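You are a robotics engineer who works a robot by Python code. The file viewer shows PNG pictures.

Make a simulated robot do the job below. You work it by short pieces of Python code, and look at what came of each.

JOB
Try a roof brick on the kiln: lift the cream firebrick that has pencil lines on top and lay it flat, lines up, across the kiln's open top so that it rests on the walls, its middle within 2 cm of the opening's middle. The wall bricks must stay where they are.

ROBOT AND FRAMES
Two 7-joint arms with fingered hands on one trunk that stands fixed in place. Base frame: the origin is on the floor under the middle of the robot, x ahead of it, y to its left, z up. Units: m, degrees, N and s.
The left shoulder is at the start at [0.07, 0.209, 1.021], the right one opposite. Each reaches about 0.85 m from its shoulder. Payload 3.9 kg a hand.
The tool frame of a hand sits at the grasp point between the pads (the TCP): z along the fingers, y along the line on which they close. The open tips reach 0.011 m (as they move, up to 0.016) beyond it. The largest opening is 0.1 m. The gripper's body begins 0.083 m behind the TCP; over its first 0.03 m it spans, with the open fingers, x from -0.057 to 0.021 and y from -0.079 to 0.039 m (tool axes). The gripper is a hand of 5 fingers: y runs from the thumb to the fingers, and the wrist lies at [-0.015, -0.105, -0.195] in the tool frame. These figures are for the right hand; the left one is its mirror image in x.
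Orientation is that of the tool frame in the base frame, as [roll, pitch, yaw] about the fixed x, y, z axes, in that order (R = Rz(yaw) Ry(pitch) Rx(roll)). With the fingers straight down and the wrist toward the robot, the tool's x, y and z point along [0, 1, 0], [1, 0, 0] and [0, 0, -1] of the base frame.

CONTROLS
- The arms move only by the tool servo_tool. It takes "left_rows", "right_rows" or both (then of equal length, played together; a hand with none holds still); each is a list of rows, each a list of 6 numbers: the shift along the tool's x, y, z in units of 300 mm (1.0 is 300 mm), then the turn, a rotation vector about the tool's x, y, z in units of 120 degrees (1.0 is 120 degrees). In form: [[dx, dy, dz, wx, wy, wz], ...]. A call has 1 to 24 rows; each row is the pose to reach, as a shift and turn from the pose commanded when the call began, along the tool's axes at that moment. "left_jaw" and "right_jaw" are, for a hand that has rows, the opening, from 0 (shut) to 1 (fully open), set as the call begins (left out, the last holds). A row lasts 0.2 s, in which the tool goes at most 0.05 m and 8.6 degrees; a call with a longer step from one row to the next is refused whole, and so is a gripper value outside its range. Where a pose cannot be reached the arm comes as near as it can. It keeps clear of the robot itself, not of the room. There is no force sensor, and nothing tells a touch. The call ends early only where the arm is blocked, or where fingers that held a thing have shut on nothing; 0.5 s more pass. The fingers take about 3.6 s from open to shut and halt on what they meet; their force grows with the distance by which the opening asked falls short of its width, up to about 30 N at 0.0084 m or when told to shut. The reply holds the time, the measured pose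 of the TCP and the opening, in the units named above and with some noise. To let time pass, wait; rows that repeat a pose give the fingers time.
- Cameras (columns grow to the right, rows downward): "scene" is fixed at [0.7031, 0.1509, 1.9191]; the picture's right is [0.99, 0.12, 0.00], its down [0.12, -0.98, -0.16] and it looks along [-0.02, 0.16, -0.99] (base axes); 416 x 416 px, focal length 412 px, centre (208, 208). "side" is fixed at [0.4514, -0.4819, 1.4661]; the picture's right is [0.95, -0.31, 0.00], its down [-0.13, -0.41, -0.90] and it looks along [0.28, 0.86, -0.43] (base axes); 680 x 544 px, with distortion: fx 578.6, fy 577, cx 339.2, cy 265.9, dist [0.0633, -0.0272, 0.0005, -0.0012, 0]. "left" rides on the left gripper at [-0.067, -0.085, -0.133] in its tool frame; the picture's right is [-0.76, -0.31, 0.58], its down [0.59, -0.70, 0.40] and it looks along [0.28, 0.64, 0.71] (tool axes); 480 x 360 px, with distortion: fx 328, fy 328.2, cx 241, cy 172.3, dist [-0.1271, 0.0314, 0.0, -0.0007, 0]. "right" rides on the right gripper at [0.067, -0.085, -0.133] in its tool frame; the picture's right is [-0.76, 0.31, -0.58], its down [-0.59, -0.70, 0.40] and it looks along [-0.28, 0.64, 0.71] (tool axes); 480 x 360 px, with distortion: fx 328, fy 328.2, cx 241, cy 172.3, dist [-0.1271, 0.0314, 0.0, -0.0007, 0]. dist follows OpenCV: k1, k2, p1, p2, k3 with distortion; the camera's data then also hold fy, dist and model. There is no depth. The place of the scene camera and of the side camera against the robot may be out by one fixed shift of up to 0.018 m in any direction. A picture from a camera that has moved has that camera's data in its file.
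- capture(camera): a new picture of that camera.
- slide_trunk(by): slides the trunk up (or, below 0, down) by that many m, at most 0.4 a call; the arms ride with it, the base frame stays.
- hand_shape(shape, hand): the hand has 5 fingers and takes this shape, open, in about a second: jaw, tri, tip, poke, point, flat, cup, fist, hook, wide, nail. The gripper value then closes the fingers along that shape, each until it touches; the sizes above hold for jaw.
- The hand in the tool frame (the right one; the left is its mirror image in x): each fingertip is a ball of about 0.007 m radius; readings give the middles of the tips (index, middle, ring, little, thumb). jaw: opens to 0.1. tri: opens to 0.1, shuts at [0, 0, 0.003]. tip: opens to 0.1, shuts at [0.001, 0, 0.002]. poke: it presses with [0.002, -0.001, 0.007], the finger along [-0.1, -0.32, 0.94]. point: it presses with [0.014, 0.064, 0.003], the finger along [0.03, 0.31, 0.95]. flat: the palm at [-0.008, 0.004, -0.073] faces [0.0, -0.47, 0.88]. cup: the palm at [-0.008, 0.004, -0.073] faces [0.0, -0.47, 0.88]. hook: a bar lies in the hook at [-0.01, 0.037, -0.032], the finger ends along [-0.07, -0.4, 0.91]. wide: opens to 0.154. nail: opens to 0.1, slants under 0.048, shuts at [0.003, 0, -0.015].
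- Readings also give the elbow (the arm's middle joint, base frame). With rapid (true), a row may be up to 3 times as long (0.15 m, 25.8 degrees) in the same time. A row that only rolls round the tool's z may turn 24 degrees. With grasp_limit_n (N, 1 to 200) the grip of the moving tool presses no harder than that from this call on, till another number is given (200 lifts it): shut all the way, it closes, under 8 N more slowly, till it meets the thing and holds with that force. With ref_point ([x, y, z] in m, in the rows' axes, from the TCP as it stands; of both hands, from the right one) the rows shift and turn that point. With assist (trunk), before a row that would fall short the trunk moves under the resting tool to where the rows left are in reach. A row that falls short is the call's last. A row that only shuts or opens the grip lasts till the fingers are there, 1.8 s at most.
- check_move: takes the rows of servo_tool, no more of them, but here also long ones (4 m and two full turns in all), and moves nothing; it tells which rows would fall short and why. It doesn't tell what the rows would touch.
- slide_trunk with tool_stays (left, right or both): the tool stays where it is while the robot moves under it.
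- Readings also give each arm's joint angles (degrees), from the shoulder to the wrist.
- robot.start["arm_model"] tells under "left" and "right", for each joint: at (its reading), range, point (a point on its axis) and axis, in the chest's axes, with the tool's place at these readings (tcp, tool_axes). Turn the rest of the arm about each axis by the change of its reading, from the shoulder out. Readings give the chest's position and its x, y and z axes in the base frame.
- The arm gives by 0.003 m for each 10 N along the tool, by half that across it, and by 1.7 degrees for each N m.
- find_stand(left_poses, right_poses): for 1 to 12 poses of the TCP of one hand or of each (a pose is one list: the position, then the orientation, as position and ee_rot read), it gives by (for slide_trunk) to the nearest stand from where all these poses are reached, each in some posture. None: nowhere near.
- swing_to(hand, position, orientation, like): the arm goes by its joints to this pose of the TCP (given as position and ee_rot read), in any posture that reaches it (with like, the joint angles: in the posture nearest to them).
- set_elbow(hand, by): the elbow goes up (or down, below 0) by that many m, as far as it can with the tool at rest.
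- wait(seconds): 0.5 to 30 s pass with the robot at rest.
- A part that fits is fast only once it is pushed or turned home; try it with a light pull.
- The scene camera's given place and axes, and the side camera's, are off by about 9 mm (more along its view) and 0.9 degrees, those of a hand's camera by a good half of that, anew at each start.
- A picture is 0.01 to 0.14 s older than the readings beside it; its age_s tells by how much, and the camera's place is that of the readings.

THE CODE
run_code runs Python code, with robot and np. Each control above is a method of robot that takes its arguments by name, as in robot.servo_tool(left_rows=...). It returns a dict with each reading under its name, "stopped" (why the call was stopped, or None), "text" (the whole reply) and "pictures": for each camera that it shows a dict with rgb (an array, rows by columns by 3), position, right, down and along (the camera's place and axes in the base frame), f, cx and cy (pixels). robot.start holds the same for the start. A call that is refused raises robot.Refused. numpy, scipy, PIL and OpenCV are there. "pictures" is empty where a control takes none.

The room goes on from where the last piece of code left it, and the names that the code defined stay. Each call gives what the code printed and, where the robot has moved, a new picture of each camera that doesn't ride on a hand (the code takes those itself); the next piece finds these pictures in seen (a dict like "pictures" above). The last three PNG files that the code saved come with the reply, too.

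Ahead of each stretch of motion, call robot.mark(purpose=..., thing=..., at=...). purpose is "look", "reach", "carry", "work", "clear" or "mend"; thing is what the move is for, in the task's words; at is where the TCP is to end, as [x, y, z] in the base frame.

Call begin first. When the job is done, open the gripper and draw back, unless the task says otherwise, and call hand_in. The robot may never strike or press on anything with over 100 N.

Request:
begin()

```text
The code runs in /workdir/runs/start0.
time: 0.0
left_position: [0.3956, 0.3793, 1.1878]
left_ee_rot: [-180.0, 0.0, 116.1]
left_finger_gap: 0.0999
left_shape: jaw
left_fingertips: [[-0.0064, 0.0551, 0.0002], [0.0112, 0.0571, 0.0038], [0.028, 0.0578, -0.0007], [0.0428, 0.0526, -0.0214], [-0.0002, -0.0578, 0.003]]
left_joint angles: [160.8, 72.5, 75.3, 100.4, 25.2, 153.3, 159.9]
left_elbow: [0.1125, 0.4751, 1.1269]
right_position: [0.4333, -0.0004, 1.1883]
right_ee_rot: [-179.9, 0.0, 115.9]
right_finger_gap: 0.1
right_shape: jaw
right_fingertips: [[0.006, 0.055, -0.0001], [-0.0109, 0.0571, 0.0042], [-0.0277, 0.0574, 0.0005], [-0.0424, 0.0535, -0.0202], [0.0, -0.0578, 0.0035]]
right_joint angles: [142.2, 32.1, 90.7, 92.1, 80.5, 104.1, -172.0]
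right_elbow: [0.2281, -0.3367, 1.2248]
trunk travel left (down, up): [-0.663, 0.177]
chest position: [0.0005, -0.0011, 1.0215]
chest axes: [[1.0, 0.0, 0.0], [0.0, 1.0, 0.0], [0.0, 0.0, 1.0]]
at 0 s; pictures: scene, side
```

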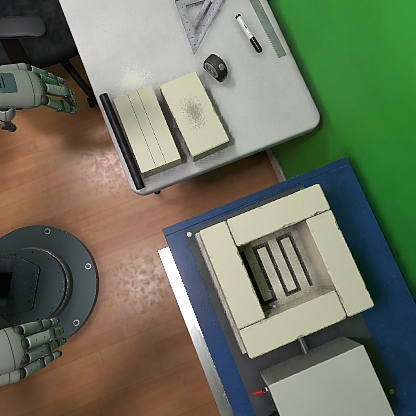

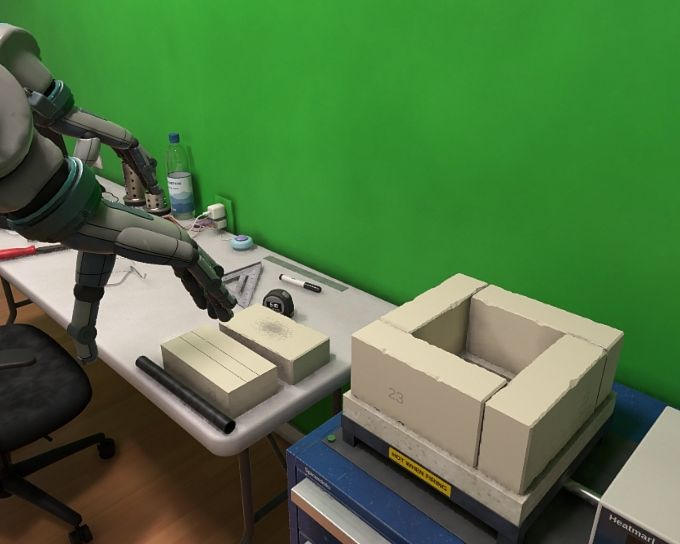

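```python
from PIL import Image
import cv2
print(robot.start.keys())
for k,v in robot.start.items():
    if k not in('pictures','text'): print(k,v)
P=robot.start['pictures']
for k,v in P.items():
    print(k,{a:b for a,b in v.items() if a!='rgb'})
def crop(img,box,s,name):
    im=Image.fromarray(img).crop(box); im=im.resize((im.width*s,im.height*s),Image.BICUBIC); im.save(name)
crop(P['scene']['rgb'],(80,50,260,210),6,'a.png')
crop(P['scene']['rgb'],(180,170,390,380),5,'b.png')
crop(P['side']['rgb'],(120,280,360,460),5,'c.png')
```

```text
dict_keys(['stopped', 'text', 'time', 'left_position', 'left_ee_rot', 'left_finger_gap', 'left_shape', 'left_fingertips', 'left_joint angles', 'left_elbow', 'right_position', 'right_ee_rot', 'right_finger_gap', 'right_shape', 'right_fingertips', 'right_joint angles', 'right_elbow', 'trunk travel left (down, up)', 'chest position', 'chest axes', 'pictures', 'arm_model'])
stopped None
time 0.0
left_position [0.3956, 0.3793, 1.1878]
left_ee_rot [-180.0, 0.0, 116.1]
left_finger_gap 0.0999
left_shape jaw
left_fingertips [[-0.0064, 0.0551, 0.0002], [0.0112, 0.0571, 0.0038], [0.028, 0.0578, -0.0007], [0.0428, 0.0526, -0.0214], [-0.0002, -0.0578, 0.003]]
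left_joint angles [160.8, 72.5, 75.3, 100.4, 25.2, 153.3, 159.9]
left_elbow [0.1125, 0.4751, 1.1269]
right_position [0.4333, -0.0004, 1.1883]
right_ee_rot [-179.9, 0.0, 115.9]
right_finger_gap 0.1
right_shape jaw
right_fingertips [[0.006, 0.055, -0.0001], [-0.0109, 0.0571, 0.0042], [-0.0277, 0.0574, 0.0005], [-0.0424, 0.0535, -0.0202], [0.0, -0.0578, 0.0035]]
right_joint angles [142.2, 32.1, 90.7, 92.1, 80.5, 104.1, -172.0]
right_elbow [0.2281, -0.3367, 1.2248]
trunk travel left (down, up) [-0.663, 0.177]
chest position [0.0005, -0.0011, 1.0215]
chest axes [[1.0, 0.0, 0.0], [0.0, 1.0, 0.0], [0.0, 0.0, 1.0]]
arm_model {'left': {'at': [160.79, 72.54, 75.35, 100.37, 25.18, 153.32, 159.95], 'range': [[-66.0, 170.0], [-23.0, 147.0], [-147.0, 147.0], [2.0, 144.0], [-164.0, 164.0], [-164.0, 164.0], [-172.0, 172.0]], 'point': [[0.07, 0.1395, 0.0], [0.07, 0.2087, 0.0], [0.0785, 0.2912, 0.0245], [0.1145, 0.475, 0.105], [0.1759, 0.452, 0.1956], [0.2941, 0.3472, 0.3616], [0.3239, 0.3617, 0.3176]], 'axis': [[0.0, -1.0, 0.0], [-0.9443, 0.0, 0.3291], [-0.0987, -0.9539, -0.2834], [0.8342, 0.0759, -0.5462], [-0.5159, 0.4572, -0.7244], [-0.84, 0.4956, 0.2206], [-0.5411, -0.2634, 0.7986]], 'slides': [False, False, False, False, False, False, False], 'tcp': [0.3953, 0.3798, 0.1666], 'tool_axes': [[-0.4379, 0.899, -0.0002], [0.899, 0.4379, 0.0], [0.0001, -0.0001, -1.0]]}, 'right': {'at': [142.23, 32.1, 90.66, 92.09, 80.53, 104.07, -172.04], 'range': [[-66.0, 170.0], [-23.0, 147.0], [-147.0, 147.0], [2.0, 144.0], [-164.0, 164.0], [-164.0, 164.0], [-172.0, 172.0]], 'point': [[0.07, -0.1395, 0.0], [0.07, -0.2088, 0.0], [0.1148, -0.2547, 0.0579], [0.2289, -0.3367, 0.2056], [0.2767, -0.2582, 0.2693], [0.3447, -0.0599, 0.3615], [0.3744, -0.0454, 0.3176]], 'axis': [[0.0, -1.0, 0.0], [0.7904, 0.0, -0.6125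], [0.5189, -0.5314, 0.6696], [-0.7942, -0.0098, 0.6076], [0.2972, 0.8658, 0.4025], [-0.191, 0.8617, -0.47], [0.5402, 0.2644, -0.7989]], 'slides': [False, False, False, False, False, False, False], 'tcp': [0.4325, -0.0001, 0.1665], 'tool_axes': [[-0.4373, 0.8993, 0.0019], [0.8993, 0.4373, -0.0004], [-0.0012, 0.0015, -1.0]]}}
scene {'position': array([0.7031, 0.1509, 1.9191]), 'right': array([0.9928, 0.1199, 0.    ]), 'down': array([ 0.1183, -0.9799, -0.1609]), 'along': array([-0.0193,  0.1597, -0.987 ]), 'f': 411.5, 'cx': 208.0, 'cy': 208.0, 'age_s': 0.057}
right {'position': array([0.3277, 0.0223, 1.3197]), 'right': array([ 0.6073, -0.5478,  0.5754]), 'down': array([-0.3745, -0.8362, -0.4006]), 'along': array([ 0.7005,  0.0278, -0.713 ]), 'f': 328.0, 'cx': 241.0, 'cy': 172.3, 'fy': 328.2, 'dist': array([-0.1271,  0.0314,  0.    , -0.0007,  0.    ]), 'model': 'radial', 'age_s': 0.043}
left {'position': array([0.3483, 0.2826, 1.3221]), 'right': array([ 0.055 , -0.8154, -0.5763]), 'down': array([-0.8899,  0.2217, -0.3985]), 'along': array([ 0.4528,  0.5349, -0.7134]), 'f': 328.0, 'cx': 241.0, 'cy': 172.3, 'fy': 328.2, 'dist': array([-0.1271,  0.0314,  0.    , -0.0007,  0.    ]), 'model': 'radial', 'age_s': 0.047}
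side {'position': array([ 0.4514, -0.4819,  1.4661]), 'right': array([ 0.9519, -0.3063,  0.    ]), 'down': array([-0.1315, -0.4086, -0.9032]), 'along': array([ 0.2766,  0.8598, -0.4292]), 'f': 578.6, 'cx': 339.2, 'cy': 265.9, 'fy': 577.0, 'dist': array([ 0.0633, -0.0272,  0.0005, -0.0012,  0.    ]), 'model': 'radial', 'age_s': 0.063}
at 0 s; pictures: a.png, b.png, c.png
```

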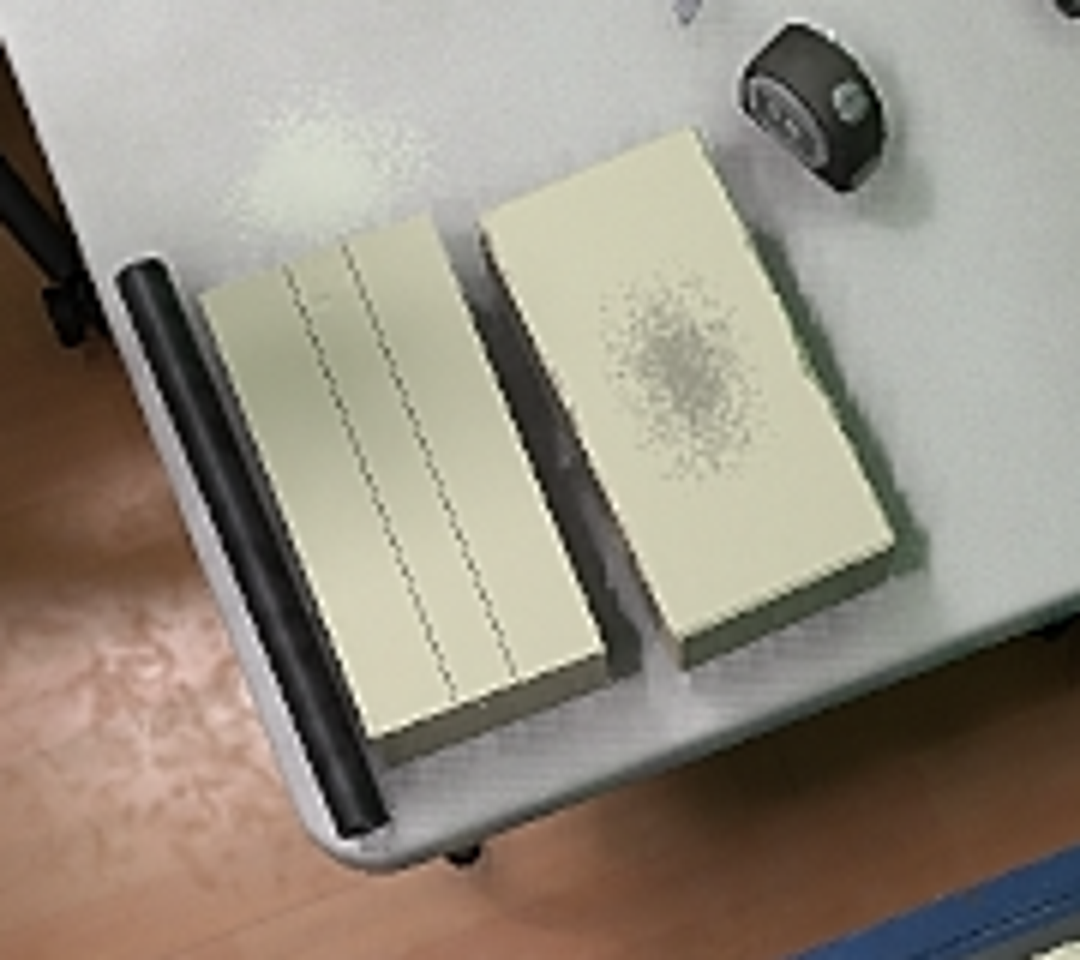

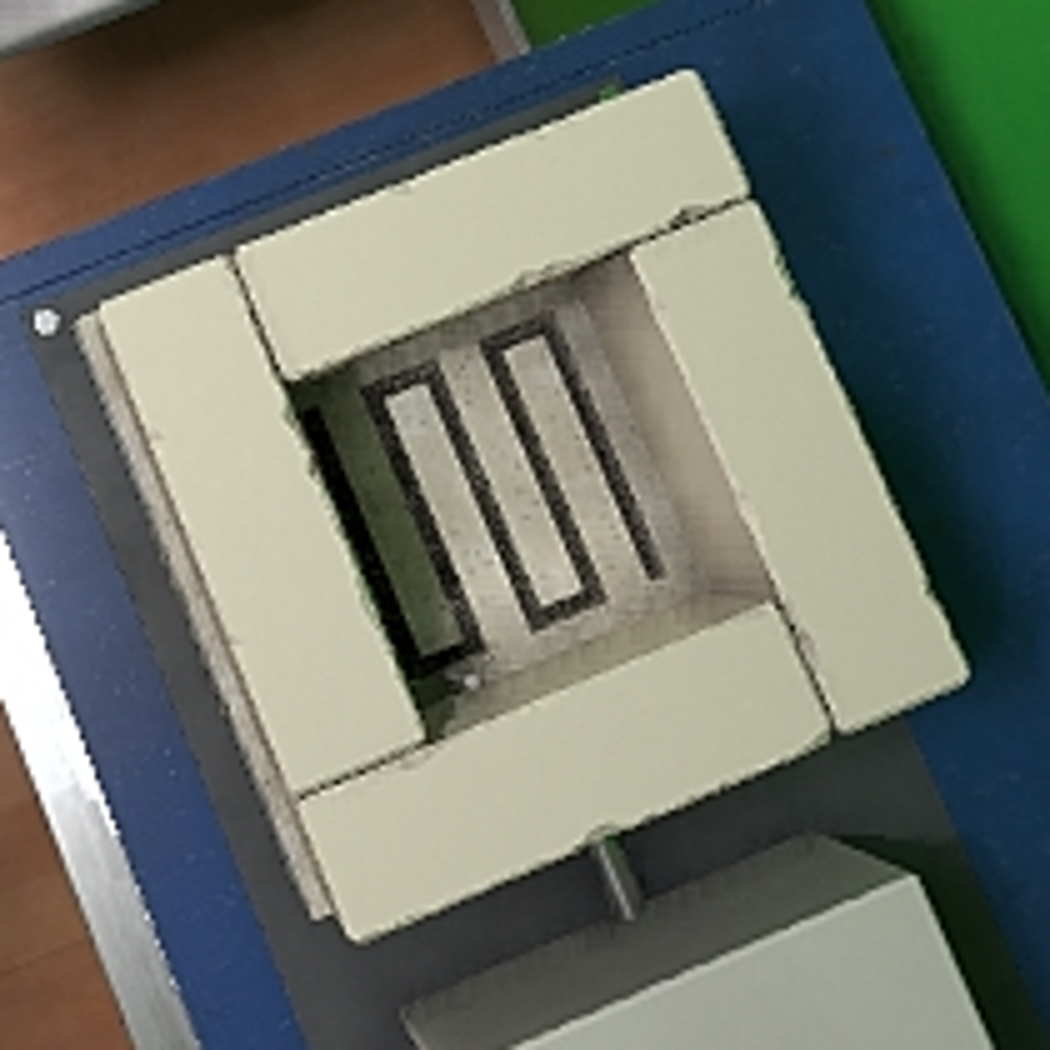

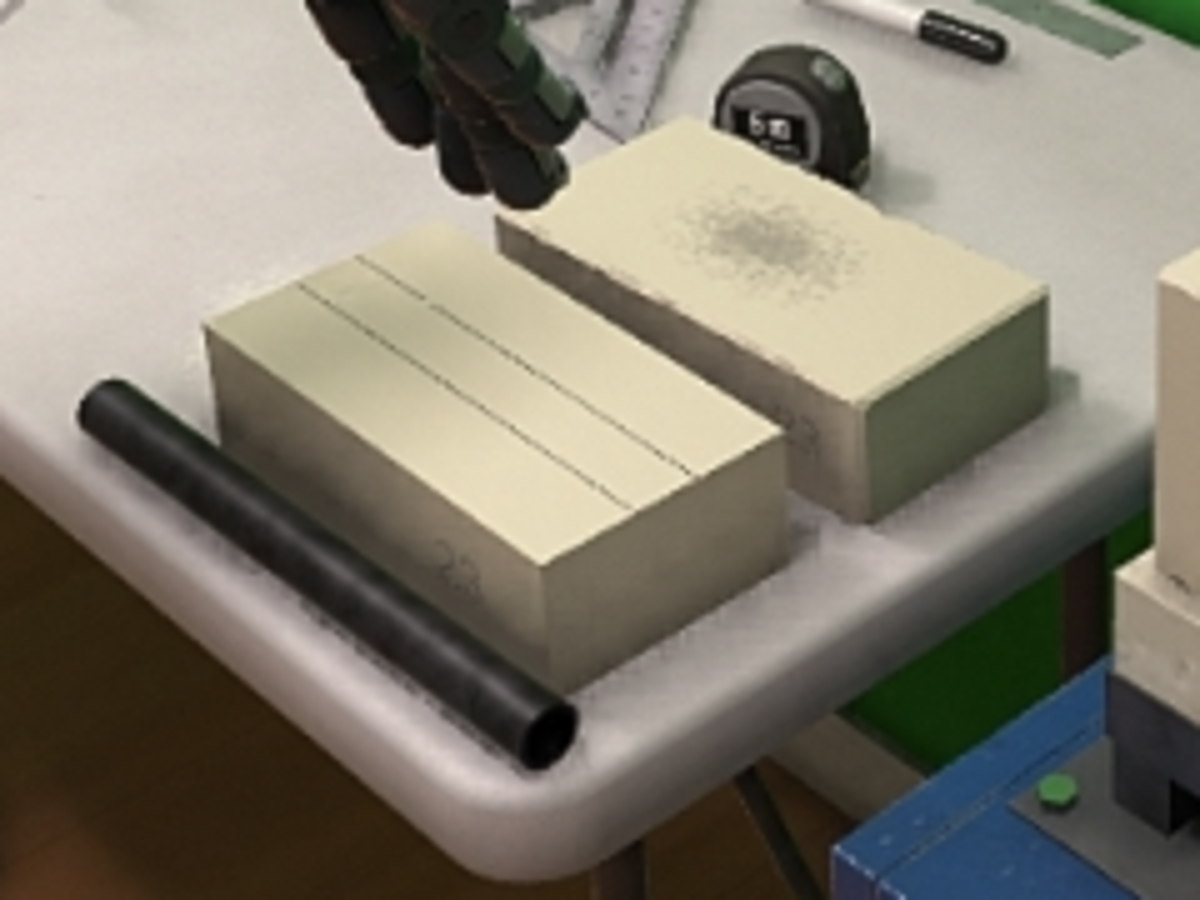

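```python
crop(P['side']['rgb'],(330,250,640,520),4,'a.png')
crop(P['left']['rgb'],(0,0,480,360),2,'b.png')
crop(P['right']['rgb'],(0,0,480,360),2,'c.png')
```

```text
at 0 s; pictures: a.png, b.png, c.png
```

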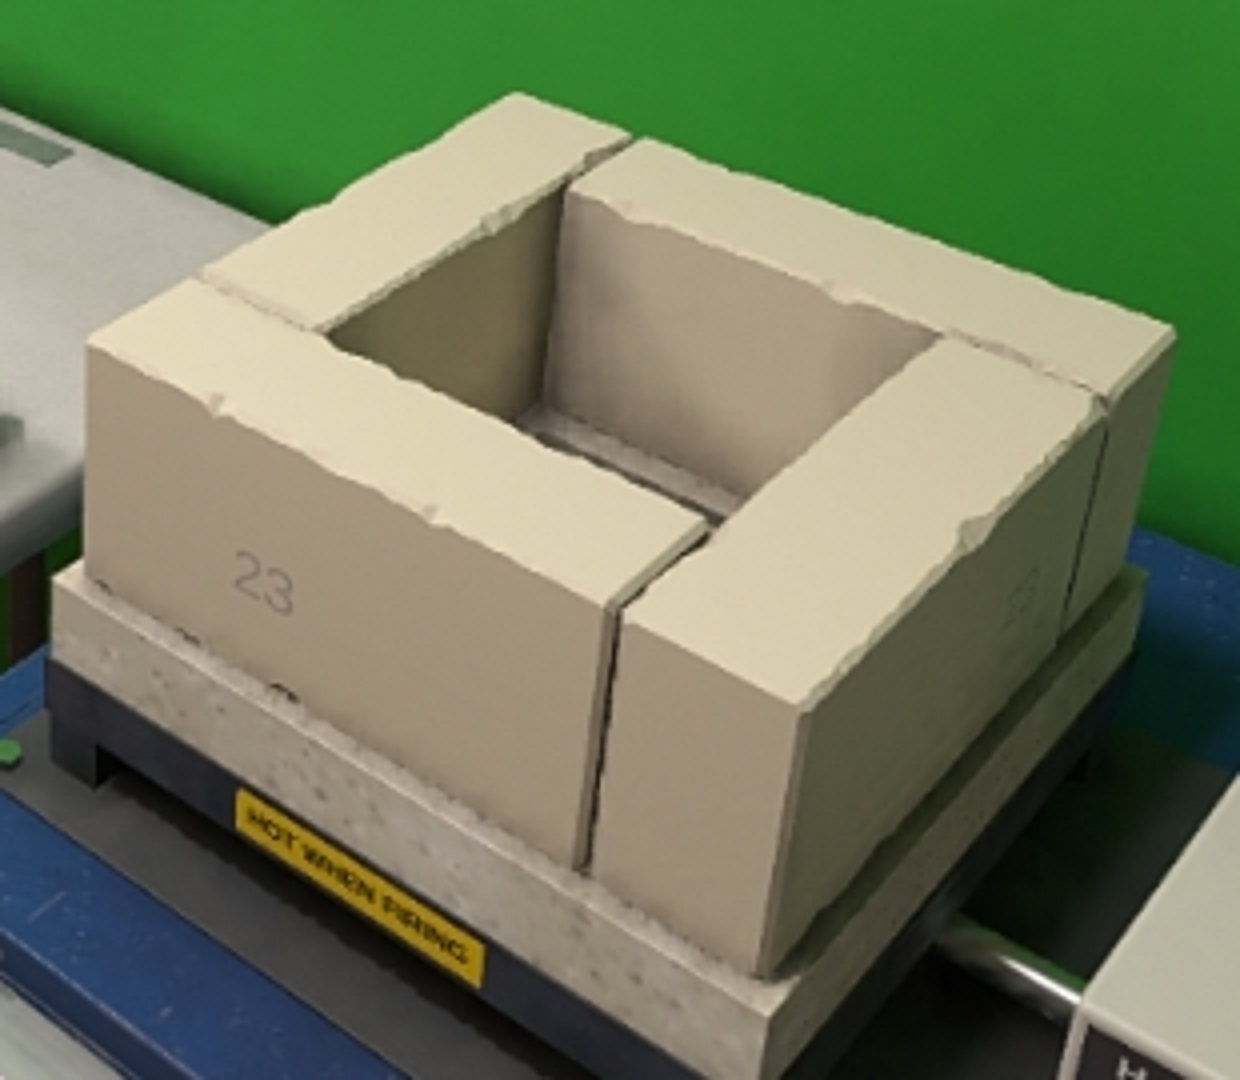

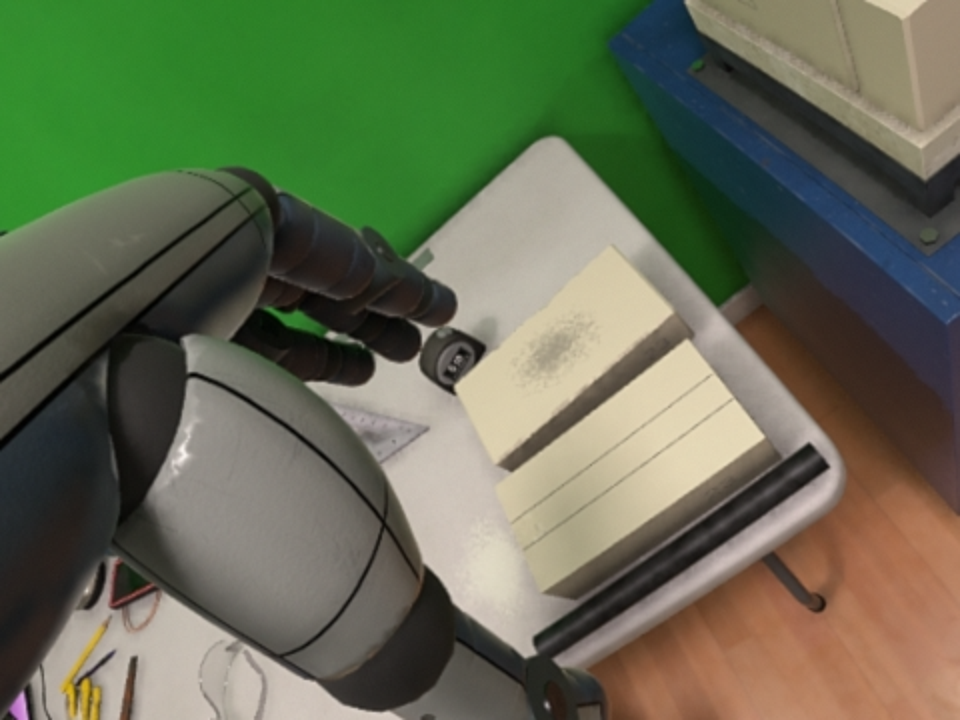

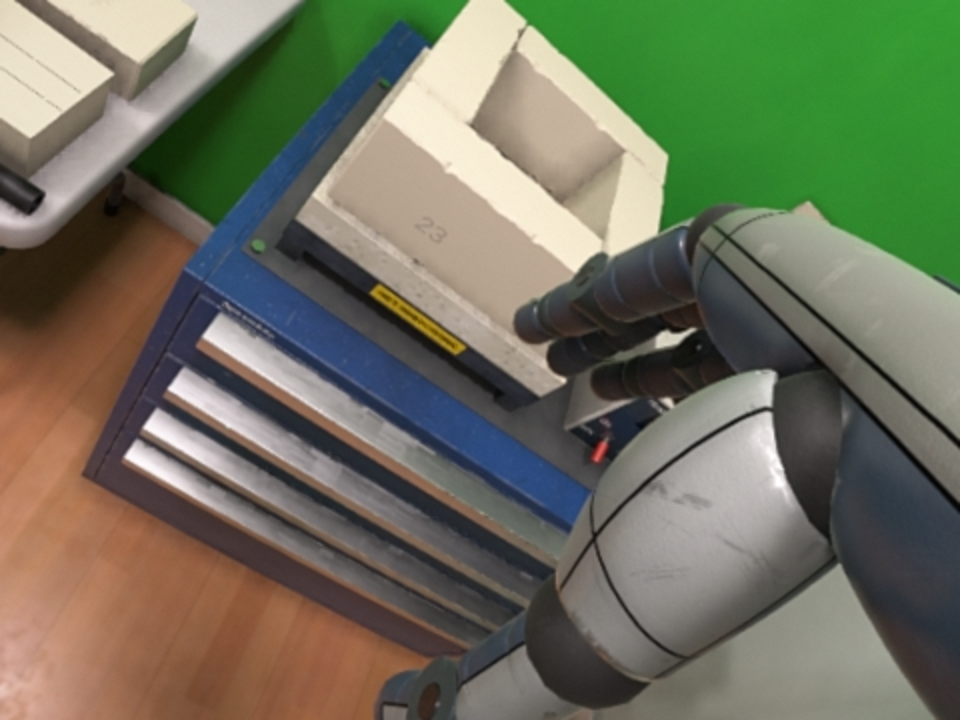

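```python
from scipy.spatial.transform import Rotation as Rot
from scipy.optimize import least_squares
np.set_printoptions(precision=4,suppress=True,linewidth=150)
def camR(c): return np.array([c['right'],c['down'],c['along']],float)
def proj(c,X,d=None):
    X=np.atleast_2d(X); R=camR(c); p=np.array(c['position'],float)
    Y=(X-p)@R.T
    if d is not None:
        Y=Rot.from_rotvec(d[3:]).apply(Y-d[:3])
    x=Y[:,0]/Y[:,2]; y=Y[:,1]/Y[:,2]
    if 'dist' in c:
        k1,k2,p1,p2,k3=c['dist']; r2=x*x+y*y; f=1+k1*r2+k2*r2**2+k3*r2**3
        x,y=x*f+2*p1*x*y+p2*(r2+2*x*x), y*f+p1*(r2+2*y*y)+2*p2*x*y
    return np.stack([c['f']*x+c['cx'],c.get('fy',c['f'])*y+c['cy']],1)
sa=lambda x,y:('scene',(x/6+80,y/6+50)); sb=lambda x,y:('scene',(x/5+180,y/5+170))
da=lambda x,y:('side',(x/5+120,y/5+280)); db=lambda x,y:('side',(x/4+330,y/4+250))
L=lambda x,y:('left',(x/2,y/2)); Rr=lambda x,y:('right',(x/2,y/2))
obs={'A':[sa(199,295),da(203,325),L(545,593)],
'B':[sa(428,212),da(443,220),L(497,483)],
'C':[sa(604,651),da(785,432),L(688,340),Rr(113,73)],
'D':[sa(370,738),da(543,566),L(765,437),Rr(30,139)],
'Cb':[sa(607,682),da(787,562),Rr(102,117)],
'E':[sa(479,219),da(496,213),L(497,463)],
'F':[sa(692,126),da(688,116),L(455,385)],
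'G':[sa(895,541),da(1047,287),L(612,245),Rr(197,13)],
'H':[sa(680,640),da(862,405),L(675,310),Rr(140,65)],
'Hb':[sa(683,671),da(866,524),L(692,335),Rr(130,100)],
'K1':[sb(100,305),db(88,340),Rr(384,117),L(903,15)],
'K2':[sb(692,68),db(517,92)],
'K3':[sb(970,675),db(1175,330),Rr(667,155)],
'K4':[sb(357,943),db(803,708)],
'I1':[sb(287,382),db(325,333),Rr(470,124)],
'I2':[sb(630,252),db(568,185),Rr(517,48)],
'I3':[sb(775,600),db(942,335),Rr(625,150)],
'I4':[sb(428,738),db(712,528)],
'bolt':[sb(46,321),da(1057,790),L(929,236),Rr(258,245)],
'bolt2':[sb(608,94),L(698,66),Rr(383,85)],
}
cams={k:P[k] for k in ['scene','side','left','right']}
def bundle(obs,cams,grp=None):
    names=list(obs); grp=grp or {k:k for k in cams}; cn=sorted(set(grp.values()))
    def res(v):
        D=dict(zip(cn,v[:6*len(cn)].reshape(-1,6))); X=v[6*len(cn):].reshape(-1,3); r=[]
        for n,x in zip(names,X):
            for c,uv in obs[n]: r+=list((proj(cams[c],x,D[grp[c]])[0]-uv)/0.6)
        for c in cn:
            s=1 if c in('scene','side') else .55
            r+=list(D[c][:3]/(0.007*s))+list(D[c][3:]/(np.radians(0.6)*s))
        return np.array(r)
    v0=np.r_[np.zeros(6*len(cn)),np.tile([.7,.3,.9],len(names))]
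    s=least_squares(res,v0,loss='soft_l1',f_scale=2)
    return dict(zip(cn,s.x[:6*len(cn)].reshape(-1,6))),dict(zip(names,s.x[6*len(cn):].reshape(-1,3))),s
Dc,X,s=bundle(obs,cams)
for c in Dc: print(c,Dc[c][:3],np.degrees(Dc[c][3:]))
for n in X: print(n,X[n],[np.round(proj(cams[c],X[n],Dc[c])[0]-uv,1).tolist() for c,uv in obs[n]])
for a,b in ['AB','BC','CD','DA','BE','CH']: print(a,b,np.linalg.norm(X[a]-X[b]),np.degrees(np.arctan2(*(X[b]-X[a])[[1,0]])))
for a,b in [('I1','I2'),('I2','I3'),('I3','I4'),('I4','I1'),('K1','K2'),('K2','K3'),('K3','K4'),('K4','K1')]: print(a,b,np.linalg.norm(X[a]-X[b]),np.degrees(np.arctan2(*(X[b]-X[a])[[1,0]])))
```

```text
left [-0.0001  0.0009  0.0023] [ 0.2149  0.1861 -0.2881]
right [-0.0006 -0.0015 -0.0068] [-0.0073 -0.3909  0.2832]
scene [0.0066 0.0148 0.0063] [ 0.2845 -1.1079 -0.0664]
side [ 0.0037 -0.0005 -0.0005] [-0.023   0.2908  0.2003]
A [0.41   0.5886 0.8072] [[-0.2, 0.7], [0.0, 0.2], [-0.6, -0.1]]
B [0.5124 0.6427 0.8086] [[0.3, 0.6], [0.3, -0.3], [-0.2, 0.6]]
C [0.6203 0.444  0.8067] [[-0.1, -0.5], [-0.4, -0.0], [-0.2, -0.5], [0.1, 0.7]]
D [0.5204 0.3891 0.8065] [[0.2, -0.1], [-0.2, 0.1], [0.1, -0.2], [-0.1, -0.1]]
Cb [0.6194 0.4434 0.7451] [[0.1, 0.3], [0.1, -0.0], [-0.2, -0.1]]
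E [0.5348 0.6455 0.8056] [[-0.1, -0.1], [0.1, 0.0], [0.0, 0.0]]
F [0.63   0.7042 0.8076] [[0.1, -0.1], [-0.0, -0.1], [0.2, 0.1]]
G [0.7475 0.5126 0.8066] [[-0.3, -0.5], [-0.1, 0.1], [-0.1, -0.3], [0.1, 0.4]]
H [0.6537 0.4535 0.8049] [[-0.3, -0.4], [-0.1, 0.4], [0.0, -0.0], [0.4, -0.3]]
Hb [0.6551 0.4564 0.7471] [[0.1, -0.9], [0.3, -0.4], [0.6, -0.1], [-0.4, 0.4]]
K1 [0.7005 0.2289 0.9924] [[0.2, 0.7], [0.2, -0.1], [-0.0, -0.8], [0.2, 0.4]]
K2 [0.9567 0.3697 0.9946] [[0.3, 0.2], [-0.3, 0.0]]
K3 [1.0981 0.1137 0.9927] [[-0.1, -0.1], [0.1, 0.0], [0.1, 0.0]]
K4 [ 0.8402 -0.0281  0.9917] [[-0.7, -0.5], [0.4, -0.0]]
I1 [0.7876 0.2052 0.9936] [[0.3, 0.4], [-0.2, -0.2], [-0.2, 0.1]]
I2 [0.9344 0.2817 0.9944] [[0.0, 0.2], [-0.0, 0.1], [-0.0, -0.3]]
I3 [1.0113 0.1362 0.9925] [[0.3, -0.1], [-0.3, 0.1], [0.3, 0.2]]
I4 [0.8644 0.0594 0.9896] [[-0.0, -0.0], [0.0, -0.0]]
bolt [0.6693 0.2385 0.7909] [[-0.0, -0.0], [-0.1, 0.0], [-0.2, -0.4], [-0.2, 0.3]]
bolt2 [0.9653 0.4005 0.7892] [[0.0, 0.4], [0.0, 0.5], [0.4, -0.4]]
A B 0.11584025877177315 27.86237420370514
B C 0.22621749074015904 -61.49696001029172
C D 0.11400995313760891 -151.2582337932523
D A 0.22798879198769495 118.95960701130866
B E 0.02279022365865841 6.930055021665643
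C H 0.03475851214834718 15.977438353864905
I1 I2 0.16557512916940098 27.509635741053554
I2 I3 0.16456839338650564 -62.14594935351387
I3 I4 0.16578401304883594 -152.39196658089224
I4 I1 0.16488944551314763 117.78903492466118
K1 K2 0.2922792776758981 28.793954088163417
K2 K3 0.2924251342715045 -61.070428461494956
K3 K4 0.2943084160524416 -151.1968455072875
K4 K1 0.29246893347452135 118.53066416516664
at 0 s; pictures: none, as the robot has not moved
```

```python
AM=robot.start['arm_model']
def fk(q,side='left',chest=np.array([0,0,1.0215])):
    m=AM[side]; R=np.eye(3); t=np.zeros(3); pts=[]
    for i in range(7):
        a=np.array(m['axis'][i]); a=a/np.linalg.norm(a); p=np.array(m['point'][i])
        pts.append(R@p+t+chest)
        Ri=Rot.from_rotvec(a*np.radians(q[i]-m['at'][i])).as_matrix()
        t=t+R@(p-Ri@p); R=R@Ri
    return R@np.array(m['tcp'])+t+chest, R@np.array(m['tool_axes']).T, np.array(pts)
q0=np.array(AM['left']['at'])
for e in [2,5,10,15,20,25,30,40]:
    q=q0.copy(); q[3]=e; p,R,pts=fk(q); print(e,np.linalg.norm(pts[5]-pts[1]), R.T@(pts[5]-p))
bc=np.mean([X[k] for k in 'ABCD'],0); kc=np.mean([X[k] for k in ['K1','K2','K3','K4','I1','I2','I3','I4']],0)
print(bc,kc)
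def ori(yaw,th,t):
    # yaw: direction of closing axis; th: lean wrist toward thumb side; t: lean wrist to little-finger side
    y=np.array([np.cos(np.radians(yaw)),np.sin(np.radians(yaw)),0]); z=np.array([0,0,-1.]); x=np.cross(y,z)
    return np.c_[x,y,z]@Rot.from_euler('y',-t,degrees=True).as_matrix()@Rot.from_euler('x',-th,degrees=True).as_matrix()
def rpy(R): return Rot.from_matrix(R).as_euler('xyz',degrees=True)
u=np.array([np.cos(np.radians(28.6)),np.sin(np.radians(28.6)),0]); v=np.array([-u[1],u[0],0])
W=np.array([0.015,-0.105,-0.195])
for yaw,th,t in [(28.6,0,0),(28.6,0,25),(28.6,10,25),(28.6,15,35),(28.6,0,45),(-61.4,0,-30),(-61.4,0,-50)]:
    R=ori(yaw,th,t)
    for s in [0,0.03,0.06,0.09,0.12]:
        p=kc-s*u+[0,0,0.04]; w=p+R@W
        r=robot.find_stand(left_poses=[list(p)+list(rpy(R))])
        print(yaw,th,t,s,w,round(np.hypot(w[0]-.07,w[1]-.2087),3),r['text'][:100].replace('\n',' '))
```

```text
2 0.6260893087332136 [ 0.015  -0.1053 -0.195 ]
5 0.6271434709900183 [ 0.015  -0.1053 -0.195 ]
10 0.6279507893908656 [ 0.015  -0.1053 -0.195 ]
15 0.6275699279813644 [ 0.015  -0.1053 -0.195 ]
20 0.6260016248134425 [ 0.015  -0.1053 -0.195 ]
25 0.623248919358 [ 0.015  -0.1053 -0.195 ]
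30 0.6193171478567852 [ 0.015  -0.1053 -0.195 ]
40 0.6079491835358967 [ 0.015  -0.1053 -0.195 ]
[0.5158 0.5161 0.8073] [0.8992 0.1708 0.9927]
28.6 0 0 0 [0.7998 0.1337 1.2277] 0.734 by: None
28.6 0 0 0.03 [0.7735 0.1194 1.2277] 0.709 by: None
28.6 0 0 0.06 [0.7471 0.105  1.2277] 0.685 by: None
28.6 0 0 0.09 [0.7208 0.0907 1.2277] 0.661 by: None
28.6 0 0 0.12 [0.6944 0.0763 1.2277] 0.638 by: None
28.6 0 25 0 [0.761  0.2049 1.2031] 0.691 by: None
28.6 0 25 0.03 [0.7347 0.1905 1.2031] 0.665 by: None
28.6 0 25 0.06 [0.7083 0.1761 1.2031] 0.639 by: None
28.6 0 25 0.09 [0.682  0.1618 1.2031] 0.614 by: None
28.6 0 25 0.12 [0.6557 0.1474 1.2031] 0.589 by: 0.1
28.6 10 25 0 [0.737  0.1816 1.1839] 0.668 by: None
28.6 10 25 0.03 [0.7106 0.1672 1.1839] 0.642 by: None
28.6 10 25 0.06 [0.6843 0.1528 1.1839] 0.617 by: None
28.6 10 25 0.09 [0.658  0.1385 1.1839] 0.592 by: 0.1
28.6 10 25 0.12 [0.6316 0.1241 1.1839] 0.568 by: 0.1
28.6 15 35 0 [0.7157 0.1901 1.1561] 0.646 by: None
28.6 15 35 0.03 [0.6893 0.1757 1.1561] 0.62 by: None
28.6 15 35 0.06 [0.663  0.1614 1.1561] 0.595 by: 0.1
28.6 15 35 0.09 [0.6367 0.147  1.1561] 0.57 by: 0.1
28.6 15 35 0.12 [0.6103 0.1326 1.1561] 0.546 by: 0.1
28.6 0 45 0 [0.7359 0.2509 1.16  ] 0.667 by: None
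28.6 0 45 0.03 [0.7096 0.2366 1.16  ] 0.64 by: None
28.6 0 45 0.06 [0.6832 0.2222 1.16  ] 0.613 by: None
28.6 0 45 0.09 [0.6569 0.2079 1.16  ] 0.587 by: 0.1
28.6 0 45 0.12 [0.6305 0.1935 1.16  ] 0.561 by: 0.1
-61.4 0 -30 0 [0.7747 0.2226 1.2091] 0.705 by: None
-61.4 0 -30 0.03 [0.7484 0.2082 1.2091] 0.678 by: None
-61.4 0 -30 0.06 [0.722  0.1938 1.2091] 0.652 by: None
-61.4 0 -30 0.09 [0.6957 0.1795 1.2091] 0.626 by: None
-61.4 0 -30 0.12 [0.6693 0.1651 1.2091] 0.601 by: None
-61.4 0 -50 0 [0.7262 0.1961 1.1695] 0.656 by: None
-61.4 0 -50 0.03 [0.6999 0.1818 1.1695] 0.63 by: None
-61.4 0 -50 0.06 [0.6735 0.1674 1.1695] 0.605 by: None
-61.4 0 -50 0.09 [0.6472 0.153  1.1695] 0.58 by: 0.1
-61.4 0 -50 0.12 [0.6209 0.1387 1.1695] 0.555 by: 0.1
at 0 s; pictures: scene, side
```

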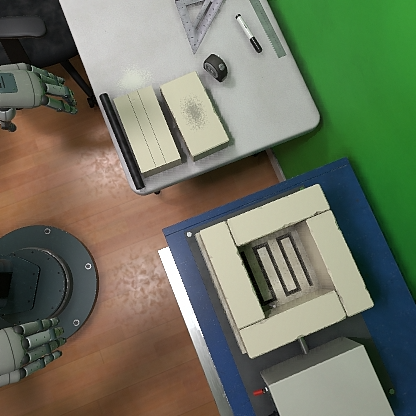

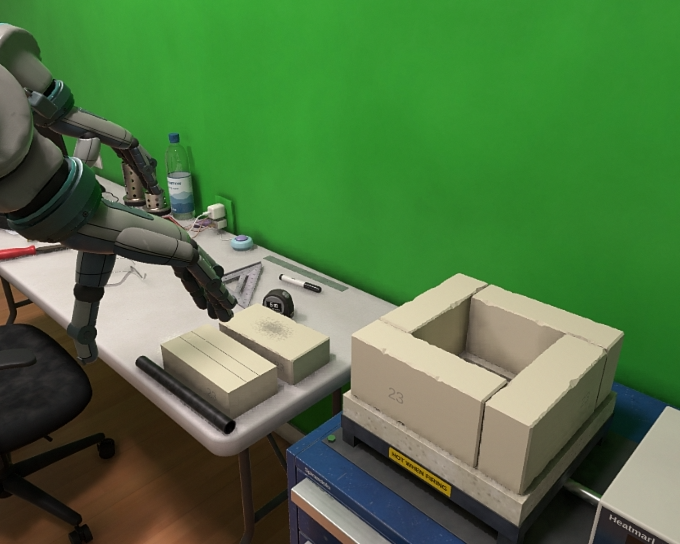

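```python
p0=np.array(robot.start['left_position']); R0=Rot.from_euler('xyz',robot.start['left_ee_rot'],degrees=True).as_matrix()
def row(pa,Ra,pb,Rb): return list(Ra.T@(pb-pa)/0.3)+list(np.degrees(Rot.from_matrix(Ra.T@Rb).as_rotvec())/120)
R=ori(28.6,5,25)
for d in [0.60,0.61,0.62,0.625,0.63,0.65]:
    p=np.array([0.07+d,0.2,1.0215])-R@W
    r=robot.check_move(left_rows=[row(p0,R0,p,R)]); print(d,r['text'])
crop(P['side']['rgb'],(40,180,260,380),5,'a.png')
crop(P['scene']['rgb'],(0,40,110,150),9,'b.png')
crop(P['left']['rgb'],(230,150,440,350),5,'c.png')
```

```text
0.6 left hand would fall short: row 1 (row 1: joint 3, 7 at its end (1 is at the shoulder); short by 0.382 m and 18.0 degrees; another posture of the arm reaches the last pose; with assist the robot looks for a place from which the rows are in reach)
left fingertips at the last pose, as now bent (base frame): [[0.87, 0.2, 0.867], [0.865, 0.213, 0.857], [0.858, 0.229, 0.853], [0.841, 0.245, 0.865], [0.771, 0.147, 0.853]]
0.61 left hand would fall short: row 1 (row 1: joint 3, 7 at its end (1 is at the shoulder); short by 0.386 m and 18.0 degrees; another posture of the arm reaches the last pose; with assist the robot looks for a place from which the rows are in reach)
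left fingertips at the last pose, as now bent (base frame): [[0.88, 0.2, 0.867], [0.875, 0.213, 0.857], [0.868, 0.229, 0.853], [0.851, 0.245, 0.865], [0.781, 0.147, 0.853]]
0.62 left hand would fall short: row 1 (row 1: joint 3, 7 at its end (1 is at the shoulder); short by 0.39 m and 17.0 degrees; another posture of the arm reaches the last pose; with assist the robot looks for a place from which the rows are in reach)
left fingertips at the last pose, as now bent (base frame): [[0.89, 0.2, 0.867], [0.885, 0.213, 0.857], [0.878, 0.229, 0.853], [0.861, 0.245, 0.865], [0.791, 0.147, 0.853]]
0.625 left hand would fall short: row 1 (row 1: joint 3, 7 at its end (1 is at the shoulder); short by 0.391 m and 17.0 degrees; another posture of the arm reaches the last pose; with assist the robot looks for a place from which the rows are in reach)
left fingertips at the last pose, as now bent (base frame): [[0.895, 0.2, 0.867], [0.89, 0.213, 0.857], [0.883, 0.229, 0.853], [0.866, 0.245, 0.865], [0.796, 0.147, 0.853]]
0.63 left hand would fall short: row 1 (row 1: joint 3, 7 at its end (1 is at the shoulder); short by 0.394 m and 17.0 degrees; another posture of the arm reaches the last pose; with assist the robot looks for a place from which the rows are in reach)
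left fingertips at the last pose, as now bent (base frame): [[0.9, 0.2, 0.867], [0.895, 0.213, 0.857], [0.888, 0.229, 0.853], [0.871, 0.245, 0.865], [0.801, 0.147, 0.853]]
0.65 left hand would fall short: row 1 (row 1: joint 3, 7 at its end (1 is at the shoulder); short by 0.4 m and 18.0 degrees; no clear posture reaches the last pose from here; with assist the robot looks for a place from which the rows are in reach)
left fingertips at the last pose, as now bent (base frame): [[0.92, 0.2, 0.867], [0.915, 0.213, 0.857], [0.908, 0.229, 0.853], [0.891, 0.245, 0.865], [0.821, 0.147, 0.853]]
at 0 s; pictures: scene, side, a.png, b.png, c.png
```

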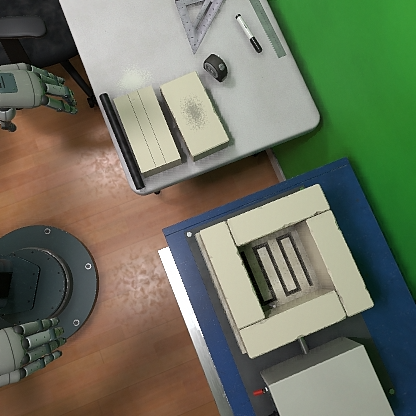

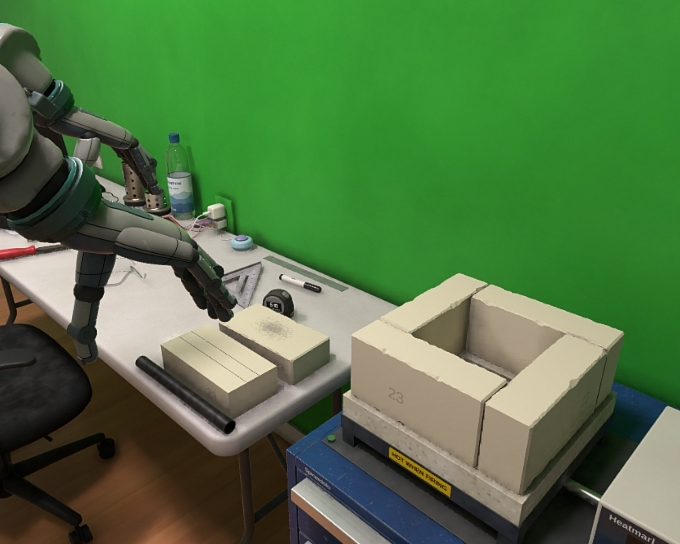

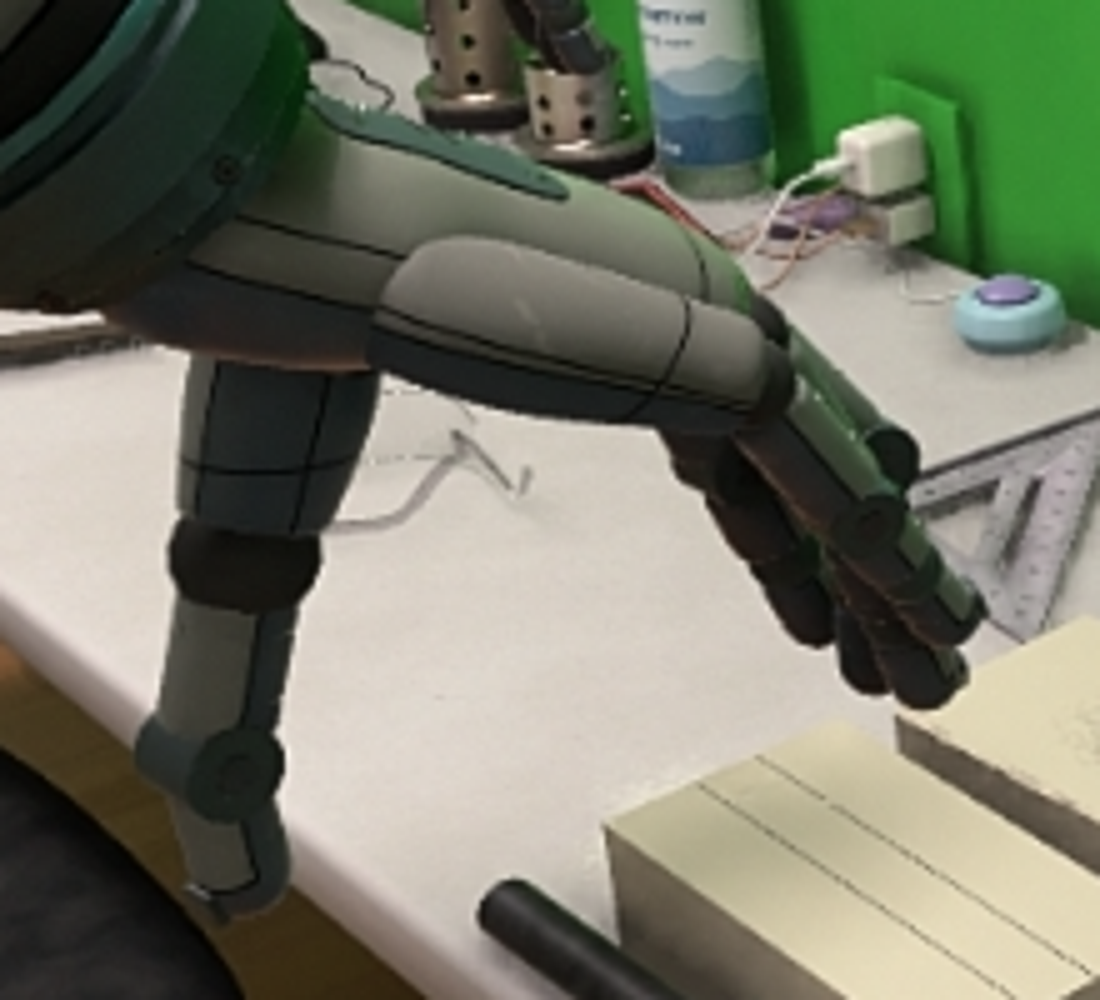

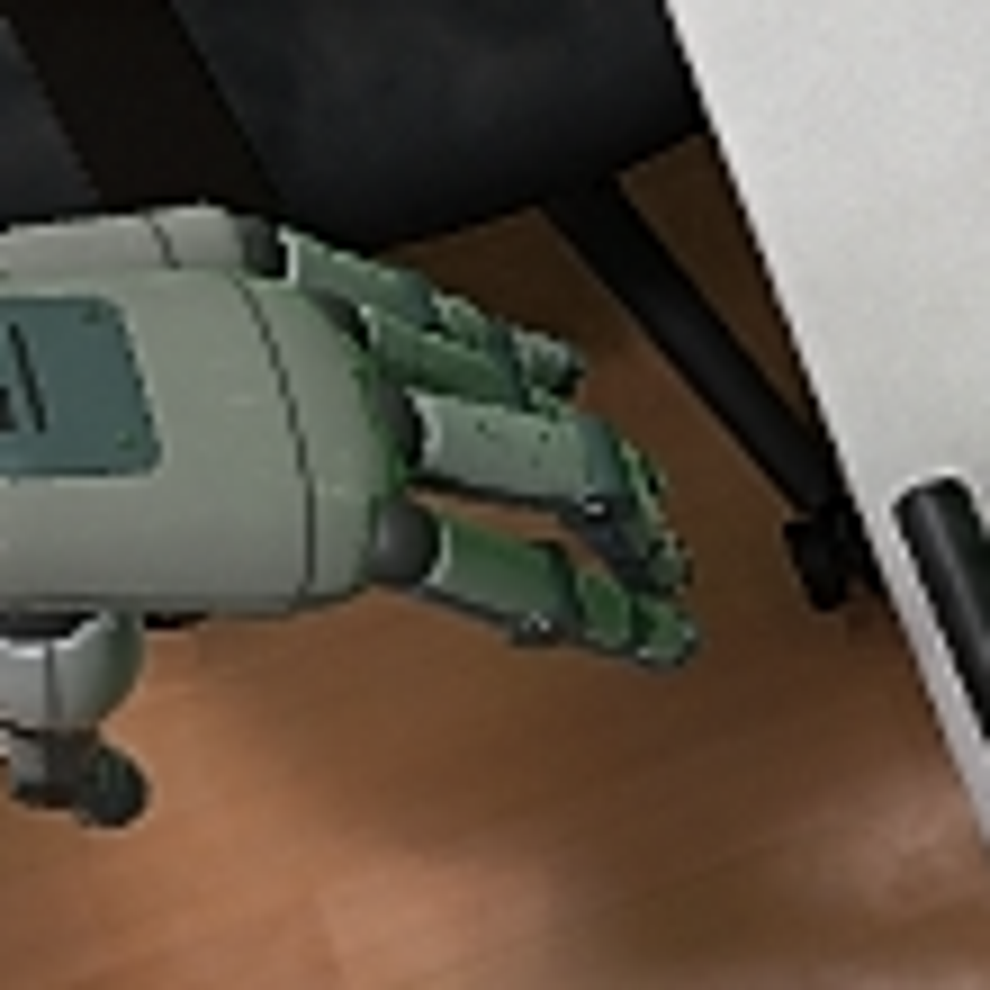

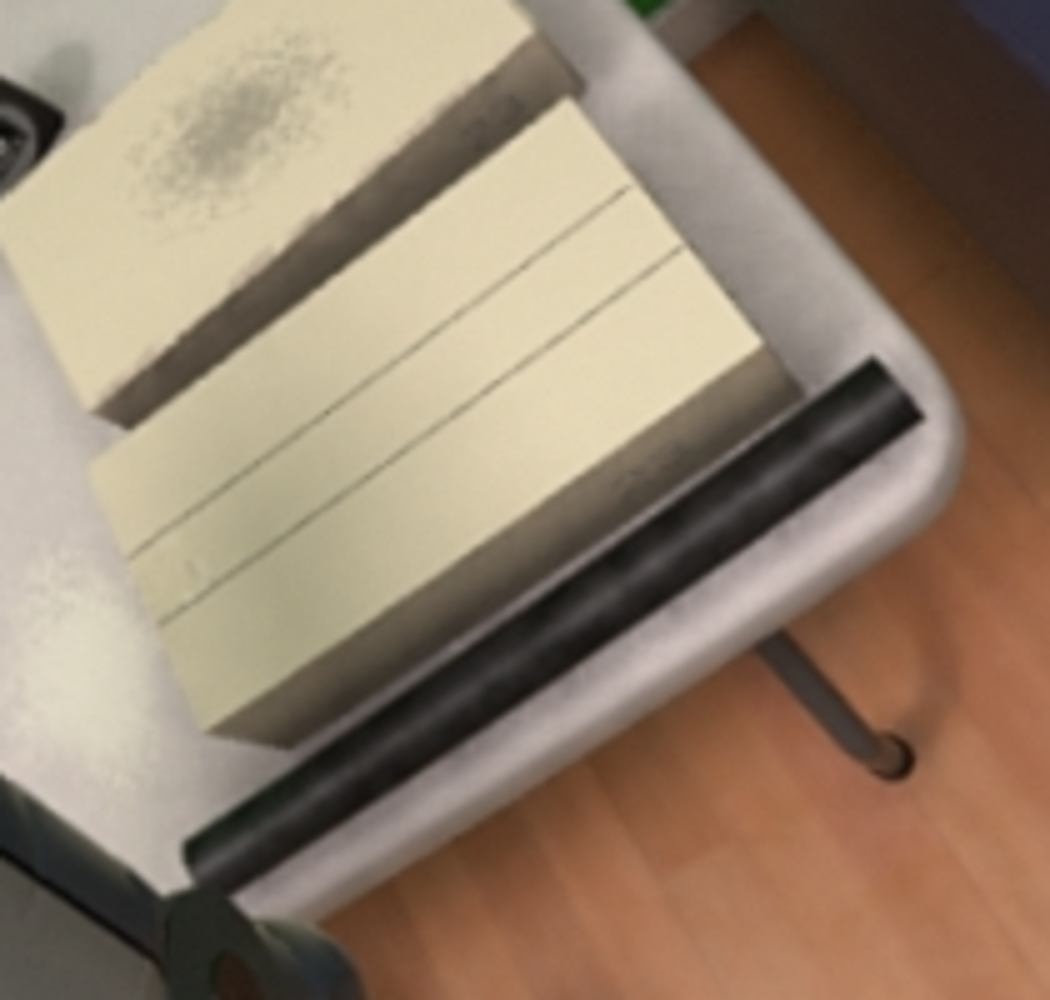

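```python
def tri(ol,x0=(.5,.4,1.)):
    s=least_squares(lambda x:np.concatenate([proj(c,x,d)[0]-uv for c,d,uv in ol]),x0); return s.x,np.round(s.fun,1)
def onplane(c,d,uv,pt,n,x0=None):
    s=least_squares(lambda x:np.r_[proj(c,x,d)[0]-uv,1e4*np.dot(x-pt,n)],pt if x0 is None else x0); return s.x
for n,a,b in [('MCP',(398,545),(250,205)),('PIP',(548,590),(370,265)),('DIP',(635,625),(410,293)),('tip',(665,640),(437,303))]:
    x,r=tri([(P['scene'],Dc['scene'],(a[0]/9,a[1]/9+40)),(P['left'],Dc['left'],(b[0]/2,b[1]/2))],p0)
    print(n,R0.T@(x-p0),r)
pr=np.array(robot.start['right_position']); RR=Rot.from_euler('xyz',robot.start['right_ee_rot'],degrees=True).as_matrix()
for n,a,xx in [('tbase',(285,370),0),('tMCP',(245,560),0),('tIP',(212,765),0),('ttip',(247,880),0),('lMCP',(755,385),-.047),('lPIP',(860,505),-.045),('ltip',(945,610),-.0424)]:
    x=onplane(P['side'],Dc['side'],(a[0]/5+40,a[1]/5+180),pr+RR[:,0]*xx,RR[:,0]); print(n,RR.T@(x-pr))
B=np.c_[u,v,[0,0,1]]
for n,ol in [('pipe far',[sa(140,270),da(104,405),L(541,648)]),('pipe near',[sa(364,826),da(551,735),L(820,456),Rr(37,201)])]:
    x,r=tri([(P[c],Dc[c],uv) for c,uv in ol],bc); print(n,x,B.T@(x-bc),r)
for n in 'ABCDEFGH': print(n,B.T@(X[n]-bc))
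```

```text
MCP [-0.0107  0.0296 -0.0799] [ 1.   1.8 -0.5  0.2]
PIP [-0.0079  0.0445 -0.0392] [ 0.9  2.3 -0.7  0.3]
DIP [-0.0039  0.0538 -0.0155] [ 0.  0. -0.  0.]
tip [-0.0049  0.0565 -0.0034] [ 0.3  1.  -0.3  0.1]
tbase [-0.     -0.0388 -0.0859]
tMCP [ 0.     -0.0506 -0.0557]
tIP [-0.     -0.062  -0.0217]
ttip [ 0.     -0.0604  0.0017]
lMCP [-0.047   0.0173 -0.0815]
lPIP [-0.045   0.0352 -0.0525]
ltip [-0.0424  0.0515 -0.0246]
pipe far [0.3658 0.6203 0.7572] [-0.0819  0.1633 -0.0501] [-0.1  0.1  0.3 -0.  -0.   0.2]
pipe near [0.5151 0.3576 0.7573] [-0.0765 -0.1389 -0.05  ] [ 0.3 -0.1 -0.4 -0.2 -0.3 -1.2 -0.9  0.9]
A [-0.0582  0.1143 -0.    ]
B [0.0576 0.1128 0.0013]
C [ 0.0573 -0.1134 -0.0005]
D [-0.0567 -0.1137 -0.0008]
E [ 0.0786  0.1045 -0.0016]
F [0.1903 0.1105 0.0004]
G [ 0.2017 -0.114  -0.0006]
H [ 0.0911 -0.121  -0.0024]
at 0 s; pictures: none, as the robot has not moved
```

```python
lo,hi=np.array(AM['left']['range']).T
def ik(p,R,qi,ch=1.0215,q3=None,wreg=1e-5):
    c=np.array([0,0,ch])
    def f(q):
        pp,RR_,_=fk(q,chest=c); r=np.r_[pp-p,0.3*Rot.from_matrix(R.T@RR_).as_rotvec(),wreg*(q-qi)]
        return r if q3 is None else np.r_[r,0.01*(q[2]-q3)]
    s=least_squares(f,np.clip(qi,lo+.1,hi-.1),bounds=(lo,hi)); return s.x,np.linalg.norm(s.fun[:6])
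rng=np.random.default_rng(0)
def allik(p,R,ch,q3s=(-90,-60,-30,0,30,60,90,120)):
    for q3 in q3s:
        got=[]
        for k in range(10):
            qi=rng.uniform(lo,hi); qi[2]=q3
            q,e=ik(p,R,qi,ch,q3,1e-7)
            if e<1e-3 and not any(np.abs(q-g).max()<3 for g in got): got.append(q); print(np.round(q),fk(q,chest=np.array([0,0,ch]))[2][3])
Rg=ori(28.6,3,22); pg=bc+0.004*u-0.008*v+[0,0,-0.015]
print('grasp'); allik(pg,Rg,1.0215)
pp=kc-0.09*u-0.008*v+[0,0,0.049]
print('place'); allik(pp,Rg,1.19)
```

```text
grasp
[ 79.  -9. -90.  99. -68. 105.  92.] [0.3541 0.1931 0.9673]
[115.   1. -60.  99. 139. -75. -56.] [0.3379 0.2385 1.1277]
[115.   1. -60.  99. -83.  74.  83.] [0.3379 0.2385 1.1277]
[169.  55. -30.  99.  -7.  -8. -14.] [0.1236 0.4538 1.1664]
[ 167.  122.   30.   99.   42.   74. -172.] [0.0626 0.4598 0.8772]
[169. 125.  30.  99. -98. -76.  49.] [0.0667 0.4537 0.867 ]
[115. 102.  60.  99. -88. -47.  50.] [0.0463 0.4961 0.9944]
[ 115.  102.   60.   99.   68.   47. -154.] [0.0463 0.4961 0.9944]
[ 79. 100.  90.  99. -85. -40.  50.] [0.0505 0.4977 1.0252]
[  79.  100.   90.   99.   75.   40. -151.] [0.0506 0.4977 1.0252]
[ 44. 102. 120.  99. -81. -33.  48.] [0.058  0.4961 1.0555]
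[  44.  102.  120.   99.   82.   33. -149.] [0.058  0.4961 1.0555]
place
[101. -22. -60.  33.  78. -47.  40.] [0.3446 0.1244 1.2277]
[ 101.  -22.  -60.   33. -127.   47. -164.] [0.3446 0.1245 1.2276]
[107. -16. -30.  33.  41. -40.  47.] [0.3461 0.1447 1.25  ]
[110.  -7.   0.  33.  -1. -39.  61.] [0.3491 0.175  1.2597]
[ 110.   -7.    0.   33.  159.   39. -139.] [0.3492 0.175  1.2597]
[107.   2.  30.  33. -40. -44.  74.] [0.3529 0.2064 1.2521]
[ 107.    2.   30.   33.  117.   44. -128.] [0.3529 0.2064 1.2521]
[ 101.    9.   60.   33.   82.   52. -126.] [0.3562 0.2287 1.2298]
[101.   9.  60.  33. -71. -52.  81.] [0.3562 0.2287 1.2299]
[  92.   11.   90.   33.   51.   61. -131.] [0.3582 0.2366 1.2001]
[  83.    9.  120.   33.   23.   69. -139.] [0.3583 0.2287 1.1704]
[  83.    9.  120.   33. -119.  -69.   80.] [0.3583 0.2288 1.1704]
at 0 s; pictures: none, as the robot has not moved
```

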